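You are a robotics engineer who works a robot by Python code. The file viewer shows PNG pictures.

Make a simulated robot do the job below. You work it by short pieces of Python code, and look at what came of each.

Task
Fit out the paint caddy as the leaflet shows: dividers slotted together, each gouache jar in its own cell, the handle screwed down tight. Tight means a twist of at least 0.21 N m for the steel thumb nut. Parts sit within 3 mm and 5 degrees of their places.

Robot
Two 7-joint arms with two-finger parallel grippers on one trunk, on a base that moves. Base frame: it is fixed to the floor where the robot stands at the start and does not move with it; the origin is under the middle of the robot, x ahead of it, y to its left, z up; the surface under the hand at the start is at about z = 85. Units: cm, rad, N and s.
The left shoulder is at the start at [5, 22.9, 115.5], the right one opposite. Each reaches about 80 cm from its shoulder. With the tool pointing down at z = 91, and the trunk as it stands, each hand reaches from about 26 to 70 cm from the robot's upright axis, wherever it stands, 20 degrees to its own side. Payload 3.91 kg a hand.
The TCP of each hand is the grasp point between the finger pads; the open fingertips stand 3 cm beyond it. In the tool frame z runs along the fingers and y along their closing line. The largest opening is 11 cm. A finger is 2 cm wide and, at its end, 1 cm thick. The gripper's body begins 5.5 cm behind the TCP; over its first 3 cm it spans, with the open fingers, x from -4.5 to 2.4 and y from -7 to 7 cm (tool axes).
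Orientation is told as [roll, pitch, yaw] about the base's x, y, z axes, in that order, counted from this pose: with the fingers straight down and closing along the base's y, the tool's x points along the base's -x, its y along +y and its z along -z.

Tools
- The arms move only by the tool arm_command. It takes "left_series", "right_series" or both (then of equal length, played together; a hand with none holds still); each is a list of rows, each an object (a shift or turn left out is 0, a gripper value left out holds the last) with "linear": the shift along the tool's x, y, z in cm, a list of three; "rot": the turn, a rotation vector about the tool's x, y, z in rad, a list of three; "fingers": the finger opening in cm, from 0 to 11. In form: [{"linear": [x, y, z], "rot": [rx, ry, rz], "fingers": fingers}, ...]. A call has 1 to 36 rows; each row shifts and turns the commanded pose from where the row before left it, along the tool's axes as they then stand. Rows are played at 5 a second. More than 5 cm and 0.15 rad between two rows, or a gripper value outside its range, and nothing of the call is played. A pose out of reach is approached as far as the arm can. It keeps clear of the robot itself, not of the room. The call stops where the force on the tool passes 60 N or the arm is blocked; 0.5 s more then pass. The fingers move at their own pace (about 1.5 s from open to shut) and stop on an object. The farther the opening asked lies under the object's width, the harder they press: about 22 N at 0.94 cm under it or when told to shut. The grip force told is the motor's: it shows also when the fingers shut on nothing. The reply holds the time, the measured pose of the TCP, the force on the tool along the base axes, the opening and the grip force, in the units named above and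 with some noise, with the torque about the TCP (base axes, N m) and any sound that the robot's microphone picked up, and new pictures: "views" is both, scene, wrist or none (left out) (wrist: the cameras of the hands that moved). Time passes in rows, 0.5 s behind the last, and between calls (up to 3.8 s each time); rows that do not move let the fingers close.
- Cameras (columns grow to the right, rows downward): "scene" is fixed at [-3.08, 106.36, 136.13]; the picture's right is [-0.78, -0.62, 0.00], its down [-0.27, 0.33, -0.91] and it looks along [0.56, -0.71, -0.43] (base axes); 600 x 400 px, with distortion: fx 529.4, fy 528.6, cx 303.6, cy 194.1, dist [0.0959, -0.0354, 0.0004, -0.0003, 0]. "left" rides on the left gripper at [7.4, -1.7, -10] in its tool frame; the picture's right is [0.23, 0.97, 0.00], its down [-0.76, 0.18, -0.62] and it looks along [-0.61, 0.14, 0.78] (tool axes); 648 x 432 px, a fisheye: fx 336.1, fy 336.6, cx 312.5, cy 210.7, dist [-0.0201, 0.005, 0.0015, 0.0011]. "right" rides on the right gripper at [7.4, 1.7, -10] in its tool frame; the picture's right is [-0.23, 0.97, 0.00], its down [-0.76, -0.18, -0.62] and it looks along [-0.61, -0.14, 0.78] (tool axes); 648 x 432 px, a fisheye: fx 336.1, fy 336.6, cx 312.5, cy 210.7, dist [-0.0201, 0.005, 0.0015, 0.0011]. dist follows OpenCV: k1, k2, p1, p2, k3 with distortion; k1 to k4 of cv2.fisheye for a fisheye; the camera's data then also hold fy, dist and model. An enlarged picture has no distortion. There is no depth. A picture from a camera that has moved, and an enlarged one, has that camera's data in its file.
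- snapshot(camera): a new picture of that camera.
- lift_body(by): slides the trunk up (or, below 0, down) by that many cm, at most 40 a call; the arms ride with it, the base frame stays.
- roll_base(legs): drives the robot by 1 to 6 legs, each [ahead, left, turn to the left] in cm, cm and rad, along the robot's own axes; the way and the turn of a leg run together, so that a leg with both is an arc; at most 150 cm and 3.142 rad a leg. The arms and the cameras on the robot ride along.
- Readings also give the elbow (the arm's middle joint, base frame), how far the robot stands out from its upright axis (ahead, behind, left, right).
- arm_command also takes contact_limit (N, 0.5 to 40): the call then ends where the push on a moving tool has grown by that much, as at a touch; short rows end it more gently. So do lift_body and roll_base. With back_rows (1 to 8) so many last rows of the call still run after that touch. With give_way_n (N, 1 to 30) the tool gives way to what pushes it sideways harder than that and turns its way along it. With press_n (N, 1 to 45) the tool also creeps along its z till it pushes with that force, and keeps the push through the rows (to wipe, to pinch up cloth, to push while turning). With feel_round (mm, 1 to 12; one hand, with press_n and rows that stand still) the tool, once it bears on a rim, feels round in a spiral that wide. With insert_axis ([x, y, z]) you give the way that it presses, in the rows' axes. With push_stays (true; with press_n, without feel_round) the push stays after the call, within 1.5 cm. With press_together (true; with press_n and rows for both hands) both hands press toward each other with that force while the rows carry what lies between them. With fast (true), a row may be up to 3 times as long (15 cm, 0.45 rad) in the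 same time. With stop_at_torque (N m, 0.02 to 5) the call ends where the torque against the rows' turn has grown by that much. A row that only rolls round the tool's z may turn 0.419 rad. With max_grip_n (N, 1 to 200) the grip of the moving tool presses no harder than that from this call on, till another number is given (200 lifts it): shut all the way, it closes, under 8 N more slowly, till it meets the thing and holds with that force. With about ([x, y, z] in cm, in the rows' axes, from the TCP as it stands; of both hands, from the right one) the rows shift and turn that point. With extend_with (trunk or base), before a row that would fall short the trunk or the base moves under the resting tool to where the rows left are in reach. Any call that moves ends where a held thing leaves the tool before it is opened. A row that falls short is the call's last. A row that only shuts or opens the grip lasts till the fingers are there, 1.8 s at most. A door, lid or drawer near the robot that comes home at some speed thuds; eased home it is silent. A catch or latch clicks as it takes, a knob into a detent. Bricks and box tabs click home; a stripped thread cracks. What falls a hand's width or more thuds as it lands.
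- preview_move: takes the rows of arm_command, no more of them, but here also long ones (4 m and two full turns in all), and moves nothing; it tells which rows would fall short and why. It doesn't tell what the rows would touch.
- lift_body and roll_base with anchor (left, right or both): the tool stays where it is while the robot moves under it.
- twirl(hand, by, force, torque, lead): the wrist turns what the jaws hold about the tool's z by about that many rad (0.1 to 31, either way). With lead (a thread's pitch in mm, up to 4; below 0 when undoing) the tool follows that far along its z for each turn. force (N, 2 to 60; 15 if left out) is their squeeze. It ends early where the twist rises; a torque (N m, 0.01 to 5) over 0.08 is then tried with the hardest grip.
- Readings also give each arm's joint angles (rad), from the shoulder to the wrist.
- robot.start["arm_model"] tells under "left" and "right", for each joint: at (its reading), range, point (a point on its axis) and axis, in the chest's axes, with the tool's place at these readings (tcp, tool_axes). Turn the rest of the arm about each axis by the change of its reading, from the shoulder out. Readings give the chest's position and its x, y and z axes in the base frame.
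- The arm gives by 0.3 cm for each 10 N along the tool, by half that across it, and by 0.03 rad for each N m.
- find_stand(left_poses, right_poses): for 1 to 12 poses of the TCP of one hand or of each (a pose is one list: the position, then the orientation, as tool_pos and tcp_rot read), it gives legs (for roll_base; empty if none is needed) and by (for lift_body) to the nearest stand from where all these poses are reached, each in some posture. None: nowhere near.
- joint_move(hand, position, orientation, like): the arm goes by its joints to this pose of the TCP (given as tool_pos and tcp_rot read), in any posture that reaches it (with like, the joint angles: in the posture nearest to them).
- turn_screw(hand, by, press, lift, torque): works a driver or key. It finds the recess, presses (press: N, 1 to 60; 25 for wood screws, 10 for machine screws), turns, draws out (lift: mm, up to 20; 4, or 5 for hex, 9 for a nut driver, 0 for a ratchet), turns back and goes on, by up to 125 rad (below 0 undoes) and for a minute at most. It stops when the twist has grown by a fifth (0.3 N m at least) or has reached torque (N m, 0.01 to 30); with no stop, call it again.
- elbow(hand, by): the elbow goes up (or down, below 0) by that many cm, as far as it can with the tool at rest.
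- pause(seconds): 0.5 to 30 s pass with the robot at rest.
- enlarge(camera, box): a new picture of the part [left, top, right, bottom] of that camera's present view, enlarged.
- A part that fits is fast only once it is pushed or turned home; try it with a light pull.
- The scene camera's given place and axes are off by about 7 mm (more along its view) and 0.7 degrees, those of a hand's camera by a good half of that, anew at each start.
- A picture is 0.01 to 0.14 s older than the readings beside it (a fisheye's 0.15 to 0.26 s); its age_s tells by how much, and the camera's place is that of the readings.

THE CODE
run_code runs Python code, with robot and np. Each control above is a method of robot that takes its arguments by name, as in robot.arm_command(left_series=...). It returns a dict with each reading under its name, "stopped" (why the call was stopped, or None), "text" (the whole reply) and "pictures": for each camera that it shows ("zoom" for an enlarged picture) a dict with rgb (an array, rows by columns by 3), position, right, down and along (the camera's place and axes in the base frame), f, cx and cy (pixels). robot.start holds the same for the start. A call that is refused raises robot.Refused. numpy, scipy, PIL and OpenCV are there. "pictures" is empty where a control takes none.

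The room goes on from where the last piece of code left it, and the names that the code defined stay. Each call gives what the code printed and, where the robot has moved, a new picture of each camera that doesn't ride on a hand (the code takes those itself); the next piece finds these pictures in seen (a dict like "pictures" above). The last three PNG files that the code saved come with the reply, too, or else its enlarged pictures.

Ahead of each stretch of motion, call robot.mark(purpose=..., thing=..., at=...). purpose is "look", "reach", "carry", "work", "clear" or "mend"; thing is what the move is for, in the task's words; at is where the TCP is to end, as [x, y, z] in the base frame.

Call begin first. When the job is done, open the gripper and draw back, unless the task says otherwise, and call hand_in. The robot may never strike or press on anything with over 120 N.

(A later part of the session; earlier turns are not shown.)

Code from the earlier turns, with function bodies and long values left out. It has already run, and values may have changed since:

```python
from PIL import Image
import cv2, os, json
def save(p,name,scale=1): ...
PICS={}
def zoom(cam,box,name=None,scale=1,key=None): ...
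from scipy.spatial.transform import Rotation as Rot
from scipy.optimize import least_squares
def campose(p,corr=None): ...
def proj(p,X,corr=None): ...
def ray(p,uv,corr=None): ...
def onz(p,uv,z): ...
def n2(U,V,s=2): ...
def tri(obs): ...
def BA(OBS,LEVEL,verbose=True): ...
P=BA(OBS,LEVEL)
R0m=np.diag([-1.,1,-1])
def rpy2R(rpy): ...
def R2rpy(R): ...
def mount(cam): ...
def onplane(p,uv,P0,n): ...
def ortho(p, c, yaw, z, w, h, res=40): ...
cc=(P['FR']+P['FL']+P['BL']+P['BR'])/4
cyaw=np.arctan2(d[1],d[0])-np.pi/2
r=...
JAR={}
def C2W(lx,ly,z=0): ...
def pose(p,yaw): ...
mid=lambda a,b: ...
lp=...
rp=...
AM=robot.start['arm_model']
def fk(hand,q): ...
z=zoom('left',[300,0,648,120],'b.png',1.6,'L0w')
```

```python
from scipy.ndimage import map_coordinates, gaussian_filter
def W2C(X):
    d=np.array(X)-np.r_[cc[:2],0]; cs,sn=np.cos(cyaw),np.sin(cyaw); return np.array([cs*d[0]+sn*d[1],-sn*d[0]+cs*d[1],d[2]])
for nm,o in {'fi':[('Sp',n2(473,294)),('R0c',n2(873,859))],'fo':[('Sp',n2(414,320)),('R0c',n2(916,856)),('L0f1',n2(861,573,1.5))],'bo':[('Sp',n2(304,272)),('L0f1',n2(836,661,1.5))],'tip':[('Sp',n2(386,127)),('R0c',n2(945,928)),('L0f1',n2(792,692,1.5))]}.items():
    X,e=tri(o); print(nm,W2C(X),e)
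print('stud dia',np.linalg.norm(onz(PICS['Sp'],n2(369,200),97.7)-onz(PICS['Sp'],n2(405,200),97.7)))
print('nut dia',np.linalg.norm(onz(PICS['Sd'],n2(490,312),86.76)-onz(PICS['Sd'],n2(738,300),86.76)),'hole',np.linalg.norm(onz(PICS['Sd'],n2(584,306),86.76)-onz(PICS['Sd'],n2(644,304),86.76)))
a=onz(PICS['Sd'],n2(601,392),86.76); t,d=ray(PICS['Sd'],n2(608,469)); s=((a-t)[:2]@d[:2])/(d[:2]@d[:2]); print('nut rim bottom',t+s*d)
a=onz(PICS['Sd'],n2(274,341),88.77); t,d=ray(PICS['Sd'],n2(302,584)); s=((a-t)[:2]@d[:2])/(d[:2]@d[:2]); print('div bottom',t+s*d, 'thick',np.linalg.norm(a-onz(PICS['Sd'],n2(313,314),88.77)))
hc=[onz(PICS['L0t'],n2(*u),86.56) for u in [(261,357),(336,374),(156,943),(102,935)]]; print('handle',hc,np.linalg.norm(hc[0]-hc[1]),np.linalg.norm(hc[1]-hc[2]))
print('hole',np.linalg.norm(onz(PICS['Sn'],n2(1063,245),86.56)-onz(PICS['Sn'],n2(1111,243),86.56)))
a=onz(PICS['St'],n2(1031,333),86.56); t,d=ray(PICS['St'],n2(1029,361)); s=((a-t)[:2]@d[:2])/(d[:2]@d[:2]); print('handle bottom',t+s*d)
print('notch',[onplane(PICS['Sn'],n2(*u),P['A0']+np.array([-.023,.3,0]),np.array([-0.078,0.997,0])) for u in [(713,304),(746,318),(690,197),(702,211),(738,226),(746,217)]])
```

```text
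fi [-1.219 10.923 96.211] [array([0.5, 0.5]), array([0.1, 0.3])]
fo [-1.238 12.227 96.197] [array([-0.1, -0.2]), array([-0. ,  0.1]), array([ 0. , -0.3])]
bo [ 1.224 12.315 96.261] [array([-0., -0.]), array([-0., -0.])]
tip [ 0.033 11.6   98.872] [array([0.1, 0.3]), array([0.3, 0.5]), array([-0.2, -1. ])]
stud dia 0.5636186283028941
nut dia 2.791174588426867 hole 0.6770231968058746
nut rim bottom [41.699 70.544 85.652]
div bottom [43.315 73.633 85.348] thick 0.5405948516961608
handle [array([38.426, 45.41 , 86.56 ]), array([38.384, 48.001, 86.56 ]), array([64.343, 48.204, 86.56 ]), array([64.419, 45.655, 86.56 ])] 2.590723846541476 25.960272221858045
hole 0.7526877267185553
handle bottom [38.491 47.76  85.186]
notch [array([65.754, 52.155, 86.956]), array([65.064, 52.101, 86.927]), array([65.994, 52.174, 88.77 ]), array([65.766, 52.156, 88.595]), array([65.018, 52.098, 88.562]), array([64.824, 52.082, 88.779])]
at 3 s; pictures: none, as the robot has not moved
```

```python
def box_edges(x0,x1,y0,y1,z0,z1,top=True,vert=True,bot=False):
    E=[]; c=[(x0,y0),(x1,y0),(x1,y1),(x0,y1)]
    for i in range(4):
        a,b=c[i],c[(i+1)%4]
        if top: E.append(((*a,z1),(*b,z1)))
        if bot: E.append(((*a,z0),(*b,z0)))
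        if vert: E.append(((*a,z0),(*a,z1)))
    return E
def caddy_model():
    B=[];E=[];g=0.34;gd=0.54;H=4.8;F=1.2
    B.append((-8.8,8.8,-11.4,11.4,0,F))
    E+=box_edges(-8.8,8.8,-11.4,11.4,0.3,H)
    ys=[-10.1,-5.2-g,-5.2+g,-g,g,5.2-g,5.2+g,10.1]; xs=[-7.5,-2.6-g,-2.6+g,2.6-g,2.6+g,7.5]
    for s in (1,-1):
        B.append((*sorted((s*(7.5+gd),s*8.8)),-11.4,11.4,0,H)); B.append((-8.8,8.8,*sorted((s*(10.1+gd),s*11.4)),0,H))
        for i in range(0,8,2):
            a,b=ys[i],ys[i+1]; B.append((*sorted((s*7.5,s*8.8)),a-(1.3 if i==0 else 0),b+(1.3 if i==6 else 0),0,H))
            E.append(((s*7.5,a,H),(s*7.5,b,H))); E.append(((s*7.5,a,F),(s*7.5,b,F)))
        for y in ys[1:-1]: E.append(((s*7.5,y,F),(s*7.5,y,H)))
        for i in range(0,6,2):
            a,b=xs[i],xs[i+1]; B.append((a,b,*sorted((s*10.1,s*11.4)),0,H))
            E.append(((a,s*10.1,H),(b,s*10.1,H))); E.append(((a,s*10.1,F),(b,s*10.1,F)))
        for x in xs[1:-1]: E.append(((x,s*10.1,F),(x,s*10.1,H)))
        y0,y1=sorted((s*10.92,s*12.28)); B.append((-1.24,1.24,y0,y1,0,11.2)); E+=box_edges(-1.24,1.24,y0,y1,5,11.2)
        B.append((-.3,.3,s*11.6-.3,s*11.6+.3,11,13.9))
    B.append((-9.3,-8.75,-5.95,5.95,1.0,4.9))
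    return dict(E=np.array(E,float),B=np.array(B,float))
TH=0.6
def long_model():   # origin: middle of bottom edge, length along x
    h=TH/2; xs=[-10.6,-5.55,-4.85,-.35,.35,4.85,5.55,10.6]; E=[];B=[(-10.6,10.6,-h,h,0,1.8)]
    for i in range(0,8,2):
        a,b=xs[i],xs[i+1]; B.append((a,b,-h,h,0,3.6))
        for s in (h,-h): E.append(((a+.25,s,3.6),(b-.25,s,3.6)))
    for s in (h,-h):
        E.append(((-10.2,s,0),(10.2,s,0)))
        for x in xs[1:-1]: E.append(((x,s,1.85),(x,s,3.35)))
        for x in (-10.6,10.6): E.append(((x,s,.4),(x,s,3.6)))
    for x in (-10.6,10.6): E.append(((x,-h,3.6),(x,h,3.6)))
    return dict(E=np.array(E,float),B=np.array(B,float))
def short_model():
    h=TH/2; xs=[-8,-2.95,-2.25,2.25,2.95,8]; E=[];B=[(-8,8,-h,h,1.8,3.6)]
    for i in range(0,6,2):
        a,b=xs[i],xs[i+1]; B.append((a,b,-h,h,0,3.6))
        for s in (h,-h): E.append(((a+.3,s,0),(b-.3,s,0)))
    for s in (h,-h):
        E.append(((-8,s,3.6),(8,s,3.6)))
        for x in xs[1:-1]: E.append(((x,s,.3),(x,s,1.75)))
        for x in (-8,8): E.append(((x,s,.4),(x,s,3.6)))
    for x in (-8,8): E.append(((x,-h,3.6),(x,h,3.6)))
    return dict(E=np.array(E,float),B=np.array(B,float))
def handle_model():
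    return dict(E=np.array(box_edges(-13,13,-1.3,1.3,0,1.4,bot=True),float),B=np.array([(-13,13,-1.3,1.3,0,1.4)],float))
def hand_model(w):
    B=[(-5,3,-9,9,-25,-5.4)]
    for s in (1,-1):
        B.append((-1.15,1.15,*sorted((s*(w/2-.02),s*(w/2+1.15))),-5.5,3.1)); B.append((-1.3,1.3,*sorted((s*(w/2),s*(w/2+2.1))),-5.5,1.2))
    return dict(E=np.zeros((0,2,3)),B=np.array(B,float))
MC,ML,MS,MH=caddy_model(),long_model(),short_model(),handle_model()
def Rz(a): return Rot.from_rotvec([0,0,a]).as_matrix()
def occluded(cam,X,objs,eps=0.02):
    occ=np.zeros(len(X),bool)
    for M,t,R in objs:
        o=R.T@(cam-t); Y=(X-t)@R; D=Y-o; D[np.abs(D)<1e-9]=1e-9
        for b in M['B']:
            lo=np.array([b[0],b[2],b[4]])+eps; hi=np.array([b[1],b[3],b[5]])-eps
            t1=(lo-o)/D; t2=(hi-o)/D; tn=np.minimum(t1,t2).max(1); tf=np.maximum(t1,t2).min(1)
            occ|=(tn<tf)&(tn<1)&(tn>0.02)
    return occ
def samples(M,step=0.25):
    X=[];D=[]
    for a,b in M['E']:
        L=np.linalg.norm(b-a); n=max(1,int(L/step))
        for s in (np.arange(n)+.5)/n: X.append(a+s*(b-a)); D.append((b-a)/L)
    return np.array(X),np.array(D)
def find_edges(p,M,t,R,occ,rng=5,step=0.25,thr=2.5):
    X,D=samples(M,step); W=X@R.T+t; c,Rc=campose(p)
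    ok=((W-c)@Rc[:,2]>1)&~occluded(c,W,[(M,t,R)]+occ+p.get('hands',[]))
    X,D,W=X[ok],D[ok],W[ok]
    q=proj(p,W); q2=proj(p,W+0.05*D@R.T); d=q2-q; L=np.linalg.norm(d,axis=1); d/=L[:,None]; n=np.stack([-d[:,1],d[:,0]],1)
    H,Wd=p['rgb'].shape[:2]; m=rng+4
    ok=(q[:,0]>m)&(q[:,0]<Wd-m)&(q[:,1]>m)&(q[:,1]<H-m)
    X,q,d,n=X[ok],q[ok],d[ok],n[ok]
    if len(X)==0: return X,q,n
    if 'g' not in p: p['g']=gaussian_filter(p['rgb'].astype(np.float32),(0.8,0.8,0))
    s=np.arange(-rng-1,rng+1.01,0.5); prof=0
    for a in (-1.5,0,1.5):
        pp=q[:,None,:]+n[:,None,:]*s[None,:,None]+a*d[:,None,:]
        prof=prof+np.stack([map_coordinates(p['g'][...,k],[pp[...,1],pp[...,0]],order=1) for k in range(3)],-1)/3
    g=np.linalg.norm(prof[:,2:]-prof[:,:-2],axis=2)/np.sqrt(3); s=s[1:-1]
    pk=np.zeros_like(g); pk[:,1:-1]=(g[:,1:-1]>=g[:,2:])&(g[:,1:-1]>=g[:,:-2])
    sc=pk*g*np.exp(-.5*(s/(0.7*rng))**2)
    i=sc.argmax(1); ar=np.arange(len(i)); ok=(sc[ar,i]>0)&(g[ar,i]>thr); i=np.clip(i,1,len(s)-2)
    a,b,c=g[ar,i-1],g[ar,i],g[ar,i+1]; off=s[i]+0.5*0.5*(a-c)/np.minimum(a-2*b+c,-1e-6)
    return X[ok],(q+n*off[:,None])[ok],n[ok]
def fit(pics,M,t,R,occ=[],dof=(0,1,2,5),rngs=(10,6,3,2),prior=None,verbose=True,step=0.25):
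    t=np.array(t,float); R=R.copy(); dof=list(dof); t00,R00=t.copy(),R.copy()
    for rng in rngs:
        F=[(p,)+find_edges(p,M,t,R,occ,rng,step) for p in pics]; F=[f for f in F if len(f[1])]
        def ap(x):
            v=np.zeros(6); v[dof]=x; return t+R@v[:3], R@Rot.from_rotvec(v[3:]).as_matrix()
        def f(x):
            t1,R1=ap(x); r=[((proj(p,X@R1.T+t1)-q)*n).sum(1) for p,X,q,n in F]
            if prior is not None: r.append(np.r_[R00.T@(t1-t00),Rot.from_matrix(R00.T@R1).as_rotvec()]/np.array(prior))
            return np.concatenate(r)
        s=least_squares(f,np.zeros(len(dof)),loss='cauchy',f_scale=max(.6,rng/4),x_scale=[1 if k<3 else .1 for k in dof]); t,R=ap(s.x)
    if verbose: print('  fit n',[len(f[1]) for f in F],'med',np.round(np.median(np.abs(s.fun)),2))
    return t,R
def overlay(p,objs,name=None,scale=2,occ=[],cols=[(0,255,0),(255,0,255),(0,255,255),(255,0,0)]):
    im=cv2.resize(p['rgb'],None,fx=scale,fy=scale,interpolation=cv2.INTER_CUBIC); c,Rc=campose(p)
    for j,(M,t,R) in enumerate(objs):
        X,D=samples(M,0.15); W=X@R.T+t; ok=((W-c)@Rc[:,2]>1)&~occluded(c,W,objs+occ+p.get('hands',[]))
        for u,v in (proj(p,W[ok])+.5)*scale-.5:
            if -5<u<5000 and -5<v<5000: cv2.circle(im,(int(round(u)),int(round(v))),1,cols[j%len(cols)],-1)
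    if name: Image.fromarray(im).save(name)
    return im
def yawof(R): return np.arctan2(R[1,0],R[0,0])
STATE=dict(r)
def tool(hand,s=None):
    s=s or STATE; return np.array(s[hand+'_tool_pos'],float),rpy2R(s[hand+'_tcp_rot'])
def hands(s=None):
    s=s or STATE; return [(hand_model(s[h+'_width']),)+tool(h,s) for h in ('left','right')]
for p in PICS.values(): p['hands']=hands(); p['state']=STATE
CT,CR=np.r_[cc[:2],85.0],Rz(cyaw)
for ks in (['R0c'],['L0c'],['Sc'],['R0c','L0c','Sc','Sp','R0f2','L0f1']):
    t,R=fit([PICS[k] for k in ks],MC,CT,CR,rngs=(4,3,2)); print(ks,t,yawof(R))
overlay(PICS['Sp'],[(MC,t,R)],'a.png'); overlay(PICS['R0f2'],[(MC,t,R)],'b.png');
```

```text
fit n [726] med 0.28
['R0c'] [52.777 23.289 85.013] -0.15740722817033426
  fit n [752] med 0.24
['L0c'] [52.78  23.301 84.997] -0.1560986199228352
  fit n [899] med 0.28
['Sc'] [52.684 23.474 85.107] -0.15616200711550327
  fit n [724, 752, 901, 566, 310, 351] med 0.32
['R0c', 'L0c', 'Sc', 'Sp', 'R0f2', 'L0f1'] [52.794 23.305 85.001] -0.15674023943970405
at 3 s; pictures: a.png, b.png
```

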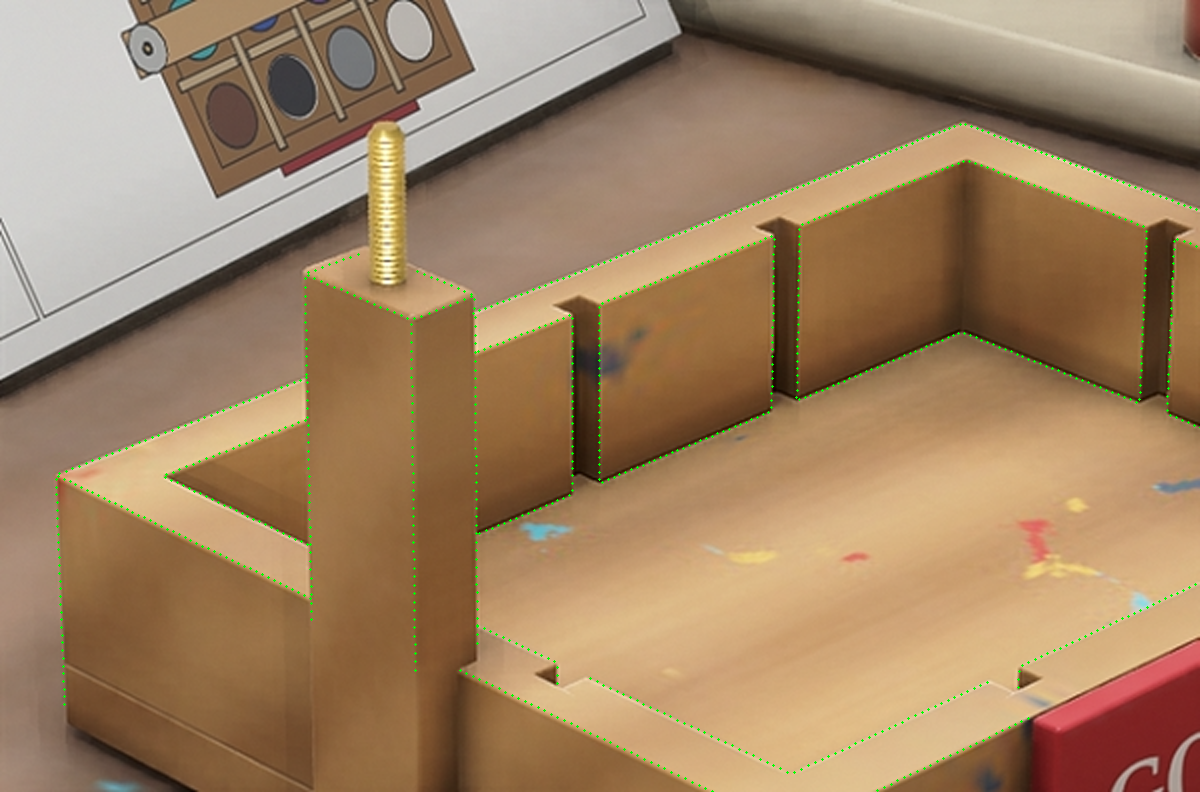

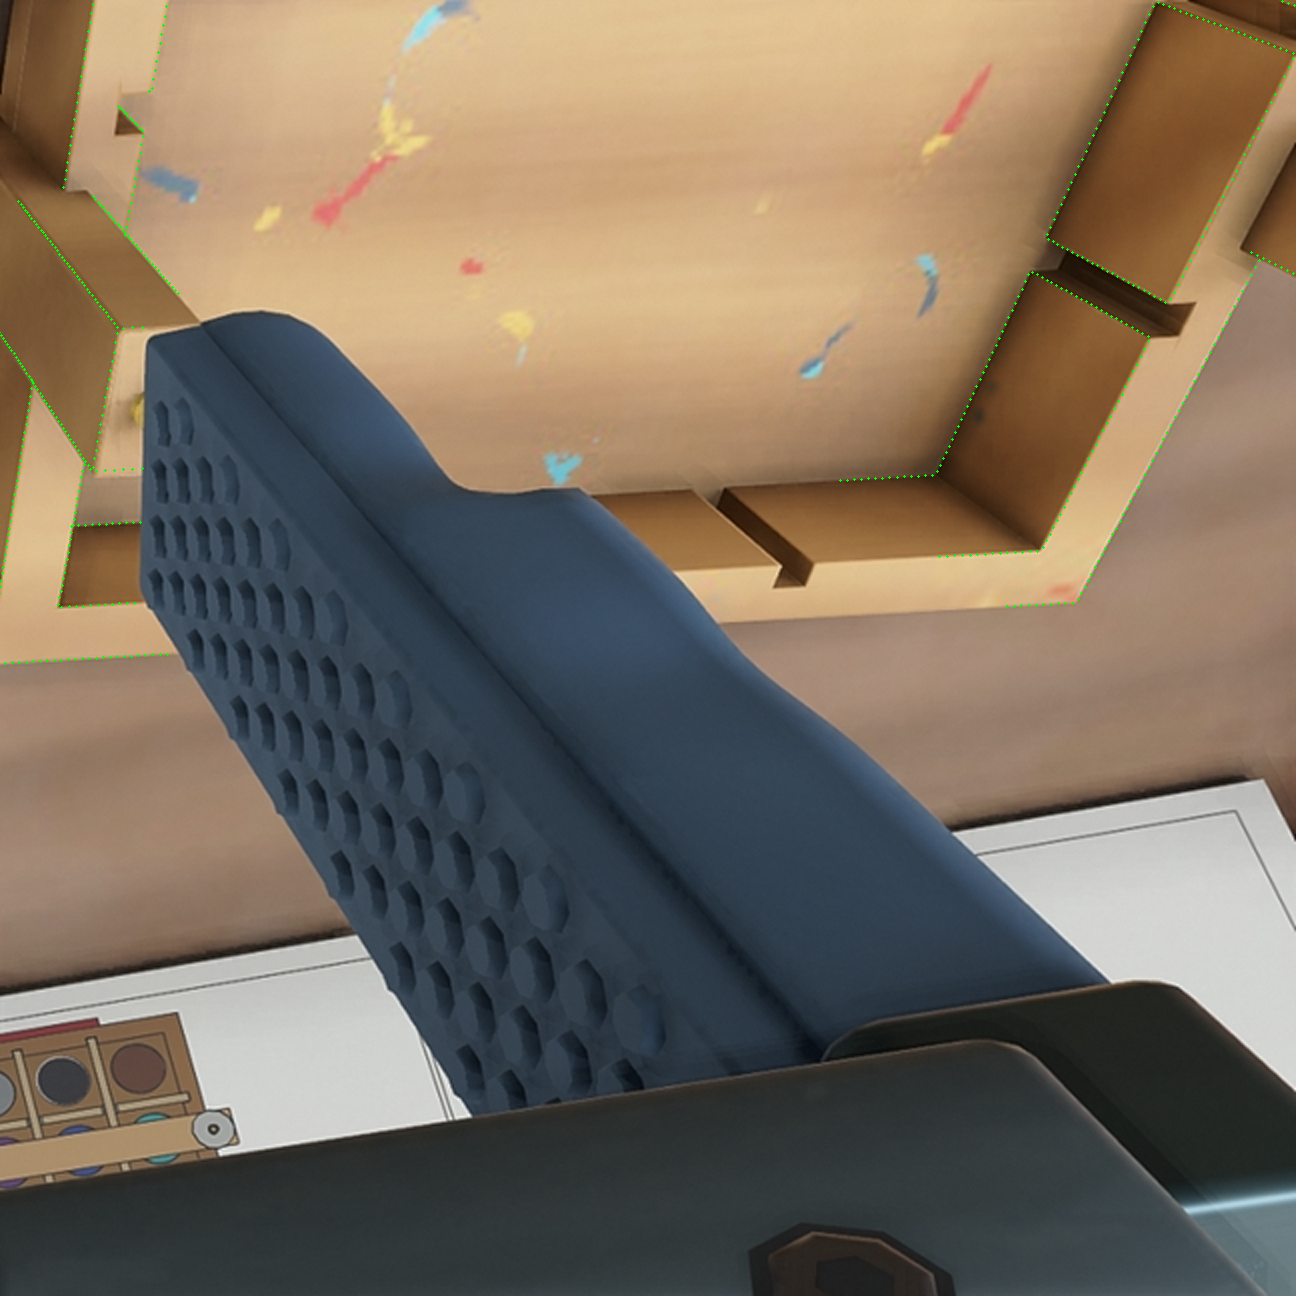

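```python
CT,CR=t,R; cc=CT.copy(); cyaw=yawof(CR)
zoom('scene',[100,250,230,375],key='St2'); zoom('scene',[210,225,345,360],key='St3')
for k in ('St2','St3'): PICS[k]['hands']=hands(); PICS[k]['state']=STATE
OBJ={}
for n in 'ABCDE':
    d=P[n+'1']-P[n+'0']; OBJ[n]=(ML if n in 'AB' else MS,np.r_[mid(n+'0',n+'1')[:2],85.18],Rz(np.arctan2(d[1],d[0])))
d=P['hB']-P['hF']; OBJ['H']=(MH,np.r_[mid('hF','hB')[:2],85.18],Rz(np.arctan2(d[1],d[0])))
for n in OBJ:
    M,t,R=OBJ[n]
    t,R=fit([PICS[k] for k in ('L0t','L0f2','St','St2','St3','Sn','Sd','R0c')],M,t,R,occ=[OBJ[k] for k in OBJ if k!=n],rngs=(3,2,2))
    OBJ[n]=(M,t,R); print(n,t,yawof(R))
overlay(PICS['St'],list(OBJ.values()),'a.png')
th=-0.524; V=np.array([[np.sin(th)/th,-(1-np.cos(th))/th],[(1-np.cos(th))/th,np.sin(th)/th]]); leg=np.linalg.solve(V,[0,24]); print(leg)
robot.mark(purpose='reach',thing='long divider',at=[52,41,118])
r=robot.roll_base(legs=[[float(leg[0]),float(leg[1]),th]]); STATE=dict(r); print(r['text'])
```

```text
fit n [280, 299, 70, 262, 169, 296] med 0.36
A [60.255 51.451 85.167] 0.07519870972114716
  fit n [160, 161, 291, 293, 134, 81, 2, 12] med 0.34
B [57.435 64.15  85.176] 0.007924046143918029
  fit n [230, 242, 71, 239, 59] med 0.18
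C [40.043 58.873 85.196] 1.5813201849825698
  fit n [235, 123, 207, 100, 207, 33, 2] med 0.16
D [43.69  58.555 85.189] 1.7176007879364277
  fit n [145, 145, 237, 237, 27, 80] med 0.2
E [51.32  73.389 85.181] 0.00959472304347783
  fit n [279, 272, 1, 271, 42, 230] med 0.13
H [51.399 46.812 85.172] 0.006892126584279005
[-6.288 23.448]
time: 5.6
left_tool_pos: [51.61, 40.48, 118.14]
left_tcp_rot: [0.001, 0.001, -0.526]
left_force: [-0.4, -0.8, -0.2]
left_torque: [-0.06, 0.0, 0.01]
left_width: 10.99
left_grip_force: 0.0
left_joint angles: [-0.072, 2.115, 0.365, 1.765, 2.162, -1.707, 0.356]
left_elbow: [31.37, 62.4, 131.91]
right_tool_pos: [36.06, 3.16, 118.41]
right_tcp_rot: [0.002, 0.0, -0.527]
right_force: [0.1, 0.1, 0.1]
right_torque: [0.01, -0.05, -0.03]
right_width: 11.0
right_grip_force: 0.0
right_joint angles: [1.841, 0.162, -1.206, 1.443, -1.335, 1.997, -1.761]
right_elbow: [16.64, -16.24, 124.36]
trunk travel left (down, up): [-37.5, 12.8]
robot x, y, heading: [0.04, 23.71, -0.525]
stands out: [46.1, 29.5, 56.1, 32.7]
chest position: [0.03, 23.95, 115.41]
chest axes: [[0.8642, -0.5032, 0.0001], [0.5032, 0.8642, -0.0002], [0.0001, 0.0002, 1.0]]
at 6 s; pictures: scene, a.png
```

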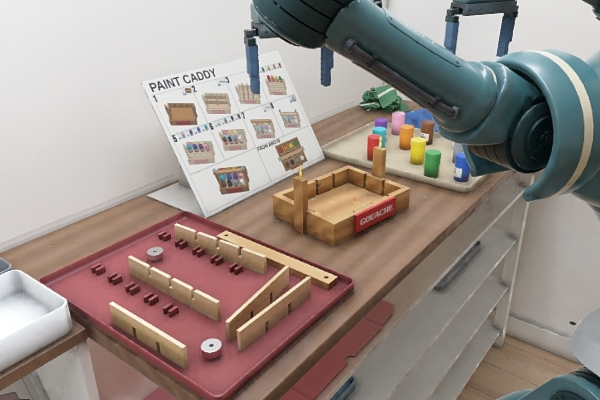

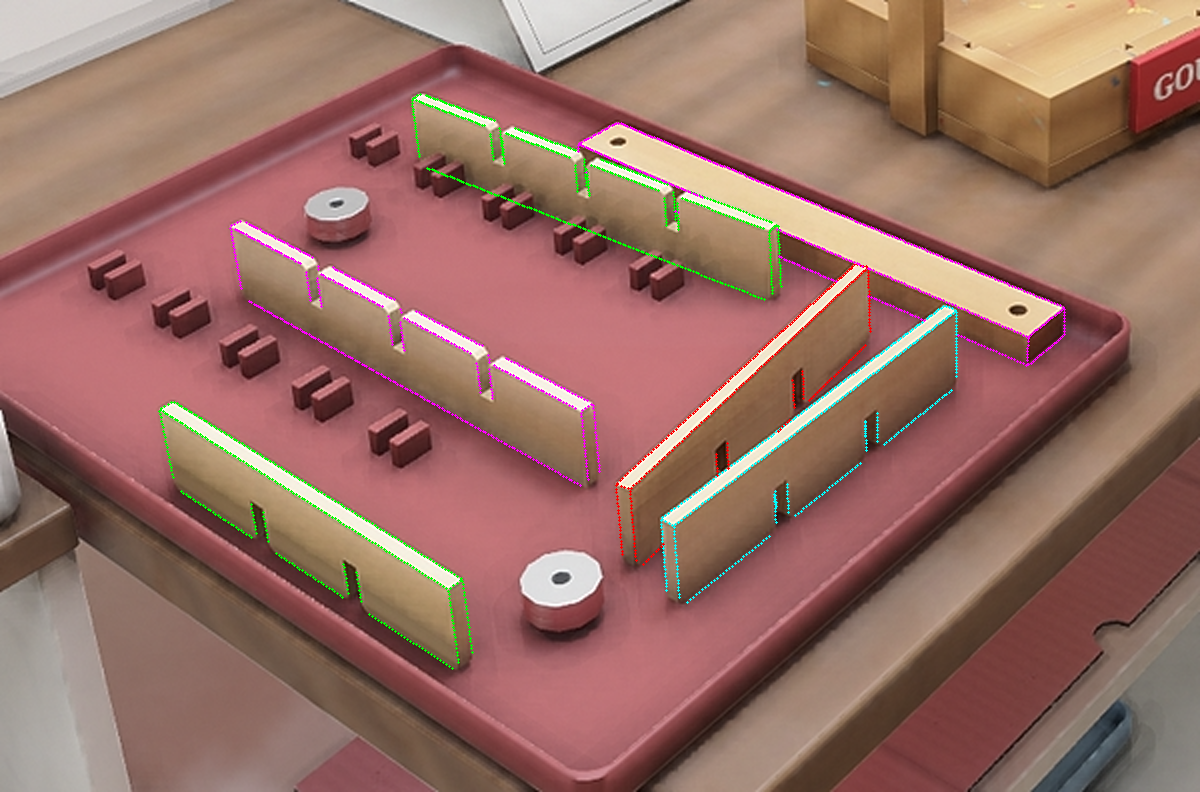

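```python
def rawproj(p,X,cam):
    q=dict(p); q['cam']=cam; t,R=campose(q); Y=(np.atleast_2d(X)-t)@R; d=p['dist']
    if p.get('model')=='fisheye':
        rr=np.hypot(Y[:,0],Y[:,1]); th=np.arctan2(rr,Y[:,2]); td=th*(1+d[0]*th**2+d[1]*th**4+d[2]*th**6+d[3]*th**8)
        return np.stack([p['f']*td*Y[:,0]/rr+p['cx'],p['fy']*td*Y[:,1]/rr+p['cy']],1)
    x,y=Y[:,0]/Y[:,2],Y[:,1]/Y[:,2]; r2=x*x+y*y; k=1+d[0]*r2+d[1]*r2*r2
    return np.stack([p['f']*x*k+p['cx'],p['fy']*y*k+p['cy']],1)
def look(cam,pts,pad=8,key=None,name=None,scale=2,minw=60):
    s=robot.snapshot(camera=cam)['pictures'][cam]; q=rawproj(s,np.array(pts,float),cam); H,W=s['rgb'].shape[:2]
    lo=q.min(0)-pad; hi=q.max(0)+pad; c=(lo+hi)/2; h=np.maximum((hi-lo)/2,minw/2)
    b=[int(np.clip(c[0]-h[0],0,W-20)),int(np.clip(c[1]-h[1],0,H-20)),int(np.clip(c[0]+h[0],20,W)),int(np.clip(c[1]+h[1],20,H))]
    z=zoom(cam,b,name,scale,key); z['hands']=hands(); z['state']=STATE; z['box']=b; return z
def corners(o):
    M,t,R=o; return M['E'].reshape(-1,3)@R.T+t
CAD=lambda:(MC,CT,CR)
a=look('left',corners(CAD()),key='L1c',name='a.png'); b=look('right',corners(CAD()),key='R1c',name='b.png')
c=look('left',np.vstack([corners(OBJ[k]) for k in 'ABH']),key='L1t',name='c.png')
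for k in ('L1c','R1c'):
    t,R=fit([PICS[k]],MC,CT,CR); print(k,t-CT,yawof(R)-cyaw)
for n in 'ABH':
    t,R=fit([c],*OBJ[n],occ=[OBJ[k] for k in OBJ if k!=n]); print(n,t-OBJ[n][1],yawof(R)-yawof(OBJ[n][2]))
for cam,p in (('left',a),('right',b)):
    T,R=tool(cam); print(cam,R.T@(p['position']-T),R.T@p['right'],R.T@p['down'])
```

```text
fit n [795] med 0.24
L1c [ 0.014 -0.037  0.14 ] -0.005869760459256856
  fit n [850] med 0.23
R1c [ 0.092 -0.112  0.097] -0.004102152864418479
  fit n [261] med 0.26
A [ 0.366  0.141 -0.955] -0.004783097992858518
  fit n [269] med 0.36
B [0.314 0.022 0.013] -0.004919408031888719
  fit n [290] med 0.24
H [ 0.675  0.104 -0.876] -0.005006598346227298
left [  7.424  -1.819 -10.064] [0.225 0.974 0.001] [-0.761  0.177 -0.624]
right [ 7.149  1.529 -9.907] [-0.228  0.974  0.001] [-0.762 -0.178 -0.623]
at 6 s; pictures: a.png, b.png, c.png
```

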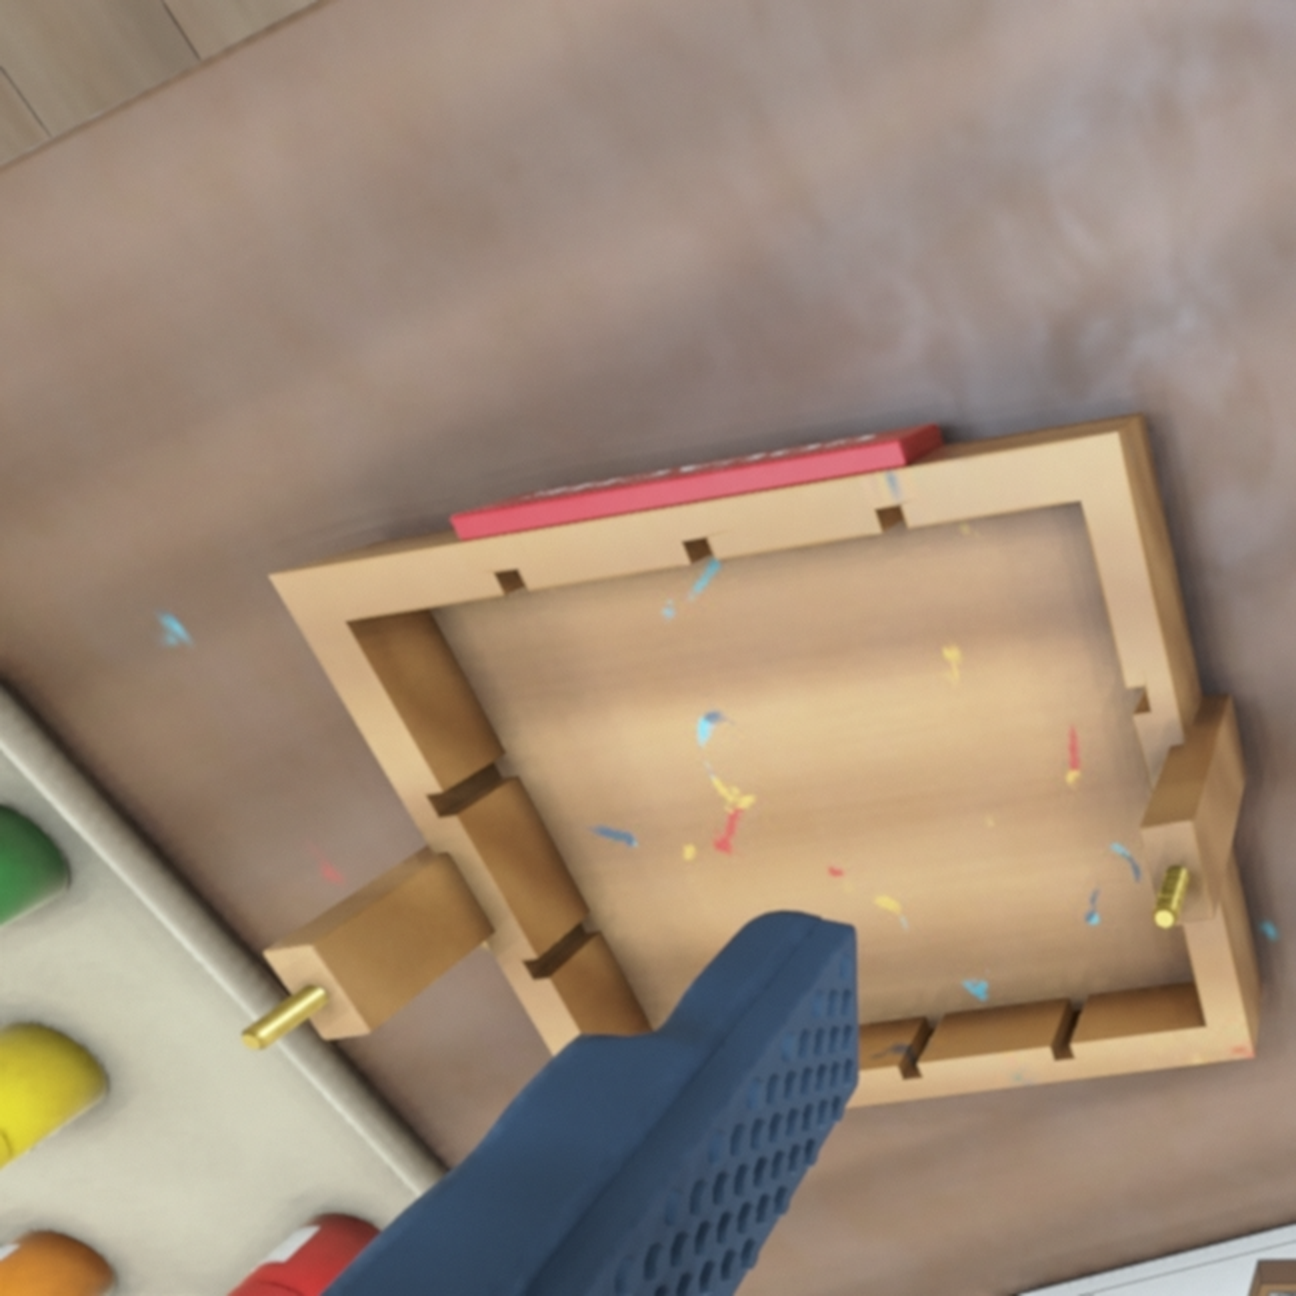

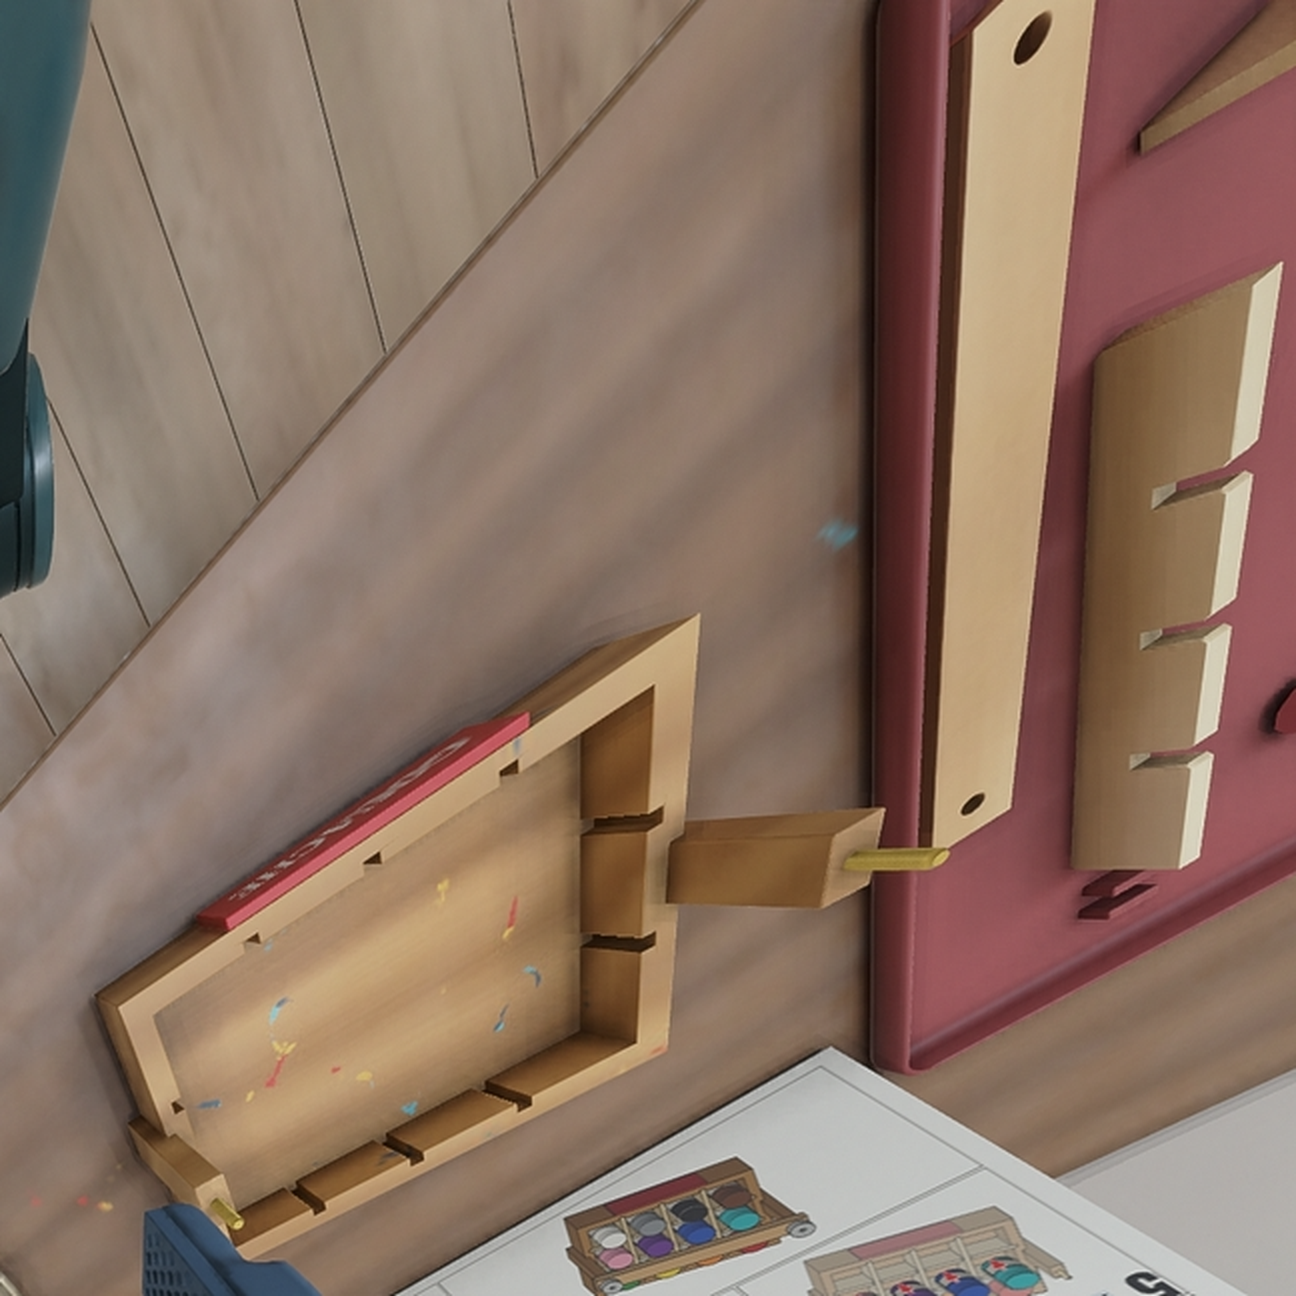

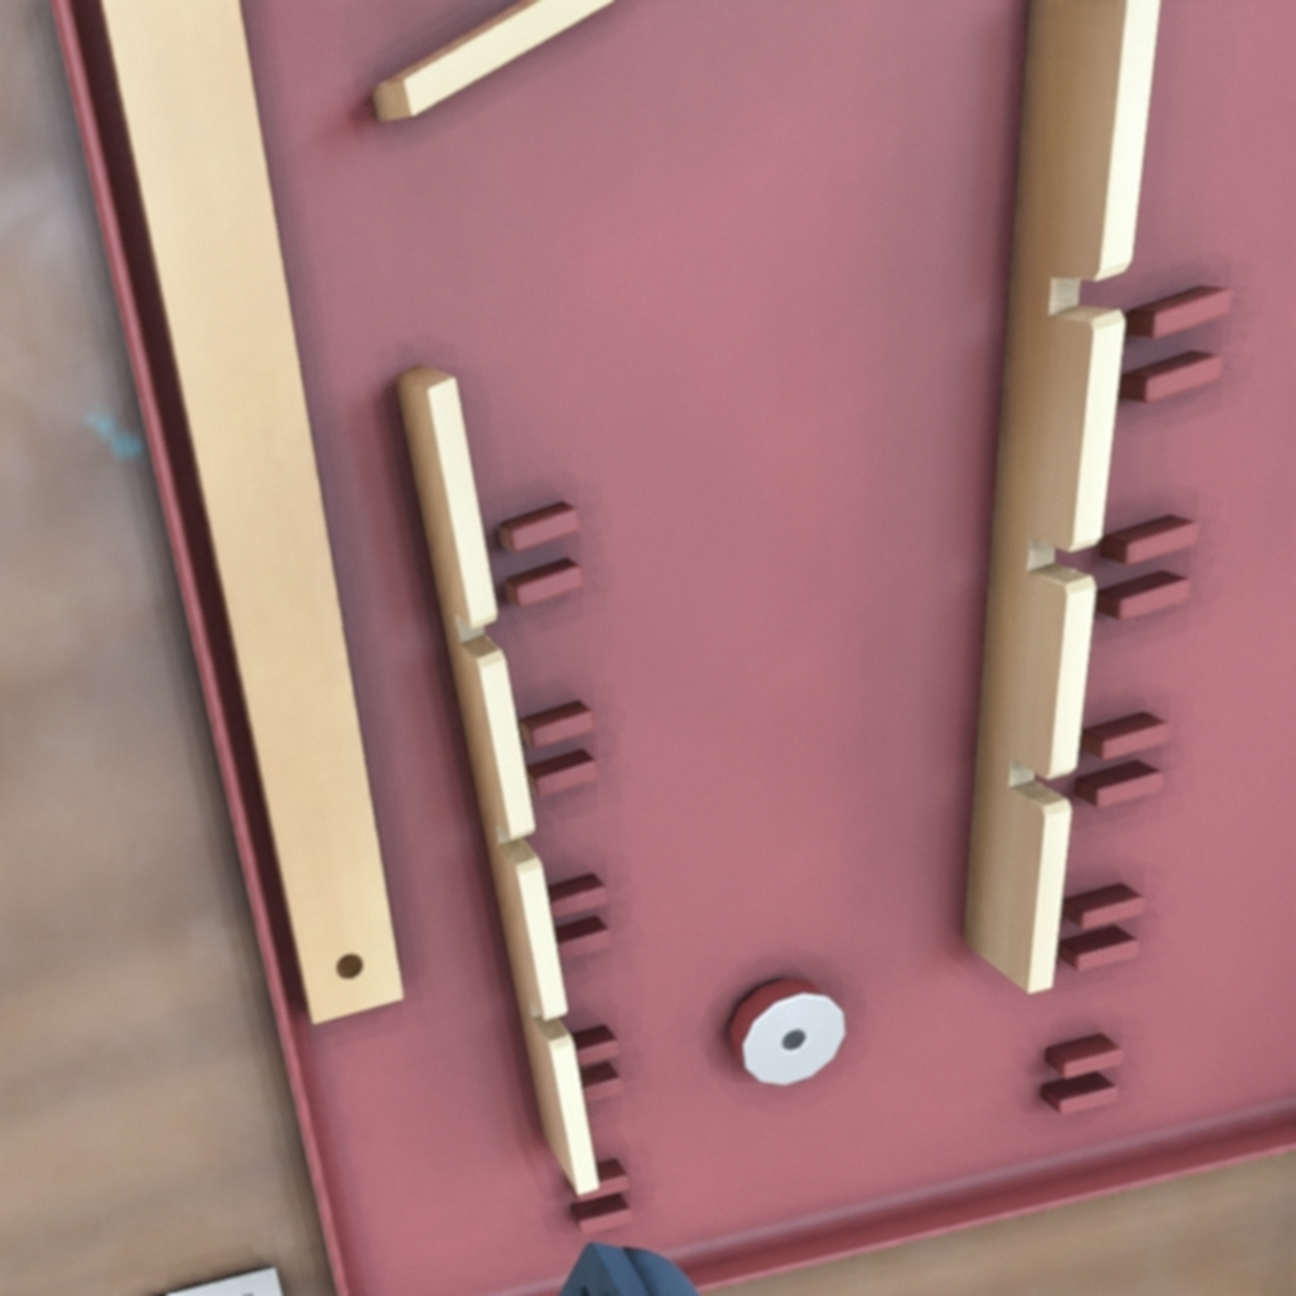

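```python
from scipy.spatial.transform import Slerp
# finger tips -> place of the true tool frame relative to each (corrected) camera
MOUNT={}
for cam,obs in {'left':[('L0f1',(533,139),1,-1),('L0f1',(537,362),-1,-1),('L0f2',(250,241),1,1),('L0f2',(157,412),-1,1)],
                'right':[('R0f1',(592,197),1,-1),('R0f1',(691,393),-1,-1),('R0f2',(111,254),1,1),('R0f2',(106,445),-1,1)]}.items():
    T,R=tool(cam,robot.start)
    def f(x):
        R1=R@Rot.from_rotvec(x[3:6]).as_matrix(); T1=T+R@x[:3]
        return np.r_[np.concatenate([(proj(PICS[k],T1+R1@[sx*x[6],sy*5.5,x[7]])[0]-n2(*uv,1.5))/1.0 for k,uv,sx,sy in obs]),x[:3]/.3,x[3:6]/.005,(x[6]-.96)/.05,(x[7]-2.96)/.03]
    s=least_squares(f,[0,0,0,0,0,0,.96,2.96]); print(cam,np.round(s.x,4).tolist(),s.fun[:8])
    R1=R@Rot.from_rotvec(s.x[3:6]).as_matrix(); T1=T+R@s.x[:3]; c,Rc=campose(PICS[obs[0][0]])
    MOUNT[cam]=(R1.T@(c-T1),R1.T@Rc); print(MOUNT[cam][0])
def toolfromcam(p):
    c,Rc=campose(p); m,Rm=MOUNT[p['cam']]; R=Rc@Rm.T; return c-R@m,R
def yawR(y): return Rz(y)@R0m
def tyaw(R): return R2rpy(R)[2]
def smooth(x): x=np.clip(x,0,1); return x*x*(3-2*x)
def plan(T0,R0,pts,Rend=None,rad=4,turn=(0,1),fingers=None,v=4.0,w=0.14,acc=1.3,dyaw=None,vend=0):
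    """rounded polyline from T0 through pts; the turn runs between the given fractions of the way"""
    Q=[np.array(T0,float)]+[np.array(p,float) for p in pts]; S=[Q[0]]
    rads=rad if np.iterable(rad) else [rad]*len(Q)
    for i in range(1,len(Q)-1):
        a,b=Q[i-1]-Q[i],Q[i+1]-Q[i]; la,lb=np.linalg.norm(a),np.linalg.norm(b)
        ra=min(rads[i-1],la*(1 if i==1 else .5)); rb=min(rads[i-1],lb*(1 if i==len(Q)-2 else .5))
        A,B=Q[i]+a/la*ra,Q[i]+b/lb*rb
        for s in np.linspace(0,1,20): S.append((1-s)**2*A+2*s*(1-s)*Q[i]+s*s*B)
    S.append(Q[-1]); S=np.array(S); L=np.r_[0,np.cumsum(np.linalg.norm(np.diff(S,axis=0),axis=1)+1e-9)]
    u=np.linspace(0,1,400); X=np.stack([np.interp(u*L[-1],L,S[:,k]) for k in range(3)],1)
    if Rend is None: Rend=R0
    if dyaw is None: dyaw=0.
    rv=Rot.from_matrix((Rz(dyaw)@R0).T@Rend).as_rotvec()
    x=np.clip((u-turn[0])/(turn[1]-turn[0]),0,1); g=0.5*x+0.5*smooth(x)
    Rf=lambda gg: Rz(dyaw*gg)@R0@Rot.from_rotvec(rv*gg).as_matrix()
    ang=abs(dyaw)+np.linalg.norm(rv)
    ds=np.maximum(np.linalg.norm(np.diff(X,axis=0),axis=1),np.diff(g)*ang*v/w); M=np.r_[0,np.cumsum(ds+1e-9)]
    sp=np.minimum(v,np.minimum(np.sqrt(2*acc*M+.05),np.sqrt(2*acc*(M[-1]-M)+.05+vend**2))); tt=np.r_[0,np.cumsum(np.diff(M)/(.5*(sp[1:]+sp[:-1])))]
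    n=max(1,int(np.ceil(tt[-1]))); uu=np.interp(np.arange(1,n+1)/n*tt[-1],tt,u)
    out=[(np.array([np.interp(a,u,X[:,k]) for k in range(3)]),Rf(np.interp(a,u,g)),a) for a in uu]
    rows=[];T,R=np.array(T0,float),R0; done=set()
    for T1,R1,a in out:
        row={'linear':(R.T@(T1-T)).tolist(),'rot':Rot.from_matrix(R.T@R1).as_rotvec().tolist()}
        for j,(fa,fv) in enumerate(fingers or []):
            if a>=fa and j not in done: row['fingers']=float(fv); done.add(j)
        rows.append(row); T,R=T1,R1
    return rows
def brief(r,h):
    print(f"t {r['time']} {h} pos {r[h+'_tool_pos']} rot {r[h+'_tcp_rot']} F {r.get(h+'_mean force',r[h+'_force'])} M {r[h+'_torque']} w {r[h+'_width']} g {r[h+'_grip_force']} stop {r['stopped']}")
    known=('time','left_','right_','trunk','robot x','stands out','chest')
    for l in r['text'].split('\n'):
        if not l.startswith(known): print('   >',l)
def run(h,rows,**kw):
    global STATE
    r=robot.arm_command(**{h+'_series':rows},**kw); STATE=dict(r); brief(r,h); return r
def prev(h,rows): print(len(rows),'rows;',robot.preview_move(**{h+'_series':rows})['text'])
T,R=tool('left'); g=np.array([60.45,51.35,90.2])
rows=plan(T,R,[g+[0,0,11],g],yawR(0.070),rad=6,turn=(0,.7),fingers=[(0,3.2)])
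prev('left',rows)
```

```text
left [0.171, 0.0443, -0.1131, 0.0017, 0.001, -0.004, 0.9235, 2.9589] [ 0.143 -0.389 -0.073  0.235 -0.351  0.226  0.27  -0.014]
[ 7.477 -1.69  -9.601]
right [-0.0288, -0.0084, -0.0134, 0.003, -0.0017, -0.002, 0.9564, 2.9599] [-0.808  0.268  0.818 -0.562  0.004  0.143  0.057  0.151]
[  7.207   1.388 -10.051]
11 rows; every row is in reach
at 6 s; pictures: scene
```

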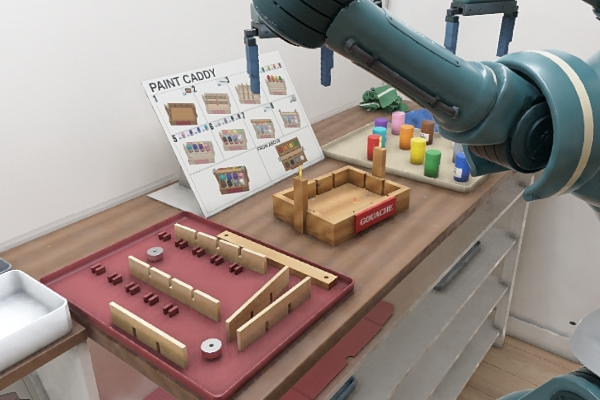

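```python
robot.mark(purpose='reach',thing='long divider',at=g.tolist())
r=run('left',rows); print(r['left_joint angles'],r['left_elbow'],r['chest position'])
def localize(p,objs,occ=[],rngs=(14,8,4,2),prior=(.4,.4,.4,.006,.006,.008),verbose=True,init=None):
    """correct this picture's place so that the known things fit it"""
    c0=np.array(p['position'],float)
    if init is not None: p['dpose']=init.copy()
    if 'dpose' not in p: p['dpose']=np.zeros(6)
    for rng in rngs:
        F=[]
        for i,(M,t,R) in enumerate(objs):
            X,q,n=find_edges(p,M,t,R,[o for j,o in enumerate(objs) if j!=i]+occ,rng); F.append((X@R.T+t,q,n))
        X,q,n=[np.concatenate([f[k] for f in F]) for k in range(3)]
        def f(x):
            p['dpose']=x; return np.r_[((proj(p,X)-q)*n).sum(1),x/np.array(prior)]
        s=least_squares(f,p['dpose'].copy(),loss='cauchy',f_scale=max(.6,rng/4),x_scale=[1,1,1,.03,.03,.03]); p['dpose']=s.x.copy()
    if verbose: print('  loc',p['cam'],'n',len(X),'med',np.round(np.median(np.abs(s.fun)),2),np.round(s.x,4).tolist())
    return s.x
a=zoom('left',[130,20,520,300],key='L2'); a['hands']=hands(); a['state']=STATE
localize(a,[OBJ[k] for k in 'ABHD']+[CAD()])
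overlay(a,[OBJ[k] for k in 'ABHD']+[CAD()],'a.png')
Tw,Rw=toolfromcam(a); print('tool in world',Tw,R2rpy(Rw)); print('A in tool',Rw.T@(OBJ['A'][1]-Tw))
T,R=tool('left'); print('cam in tool',R.T@(a['position']-T))
b=look('scene',np.vstack([corners(OBJ['A']),Tw+[0,0,8]]),name='b.png')
```

```text
t 8.2 left pos [60.63, 51.18, 90.13] rot [0.001, 0.0, 0.067] F [0.0, 0.6, -0.4] M [-0.01, -0.01, -0.02] w 3.24 g 0.0 stop None
   > left joints allow a turn about the tool's z of: [3.491, -2.967]
[-0.578, 1.824, 0.152, 1.553, 1.81, -1.145, 0.618] [36.37, 63.92, 121.14] [0.02, 23.9, 115.41]
  loc left n 341 med 0.3 [-0.0628, 0.2554, 0.1045, -0.0124, 0.0039, 0.0]
tool in world [60.297 51.451 90.27 ] [-0.012  0.006  0.071]
A in tool [0.011 0.063 5.102]
cam in tool [ 7.43  -1.676 -9.982]
at 8 s; pictures: scene, a.png, b.png
```

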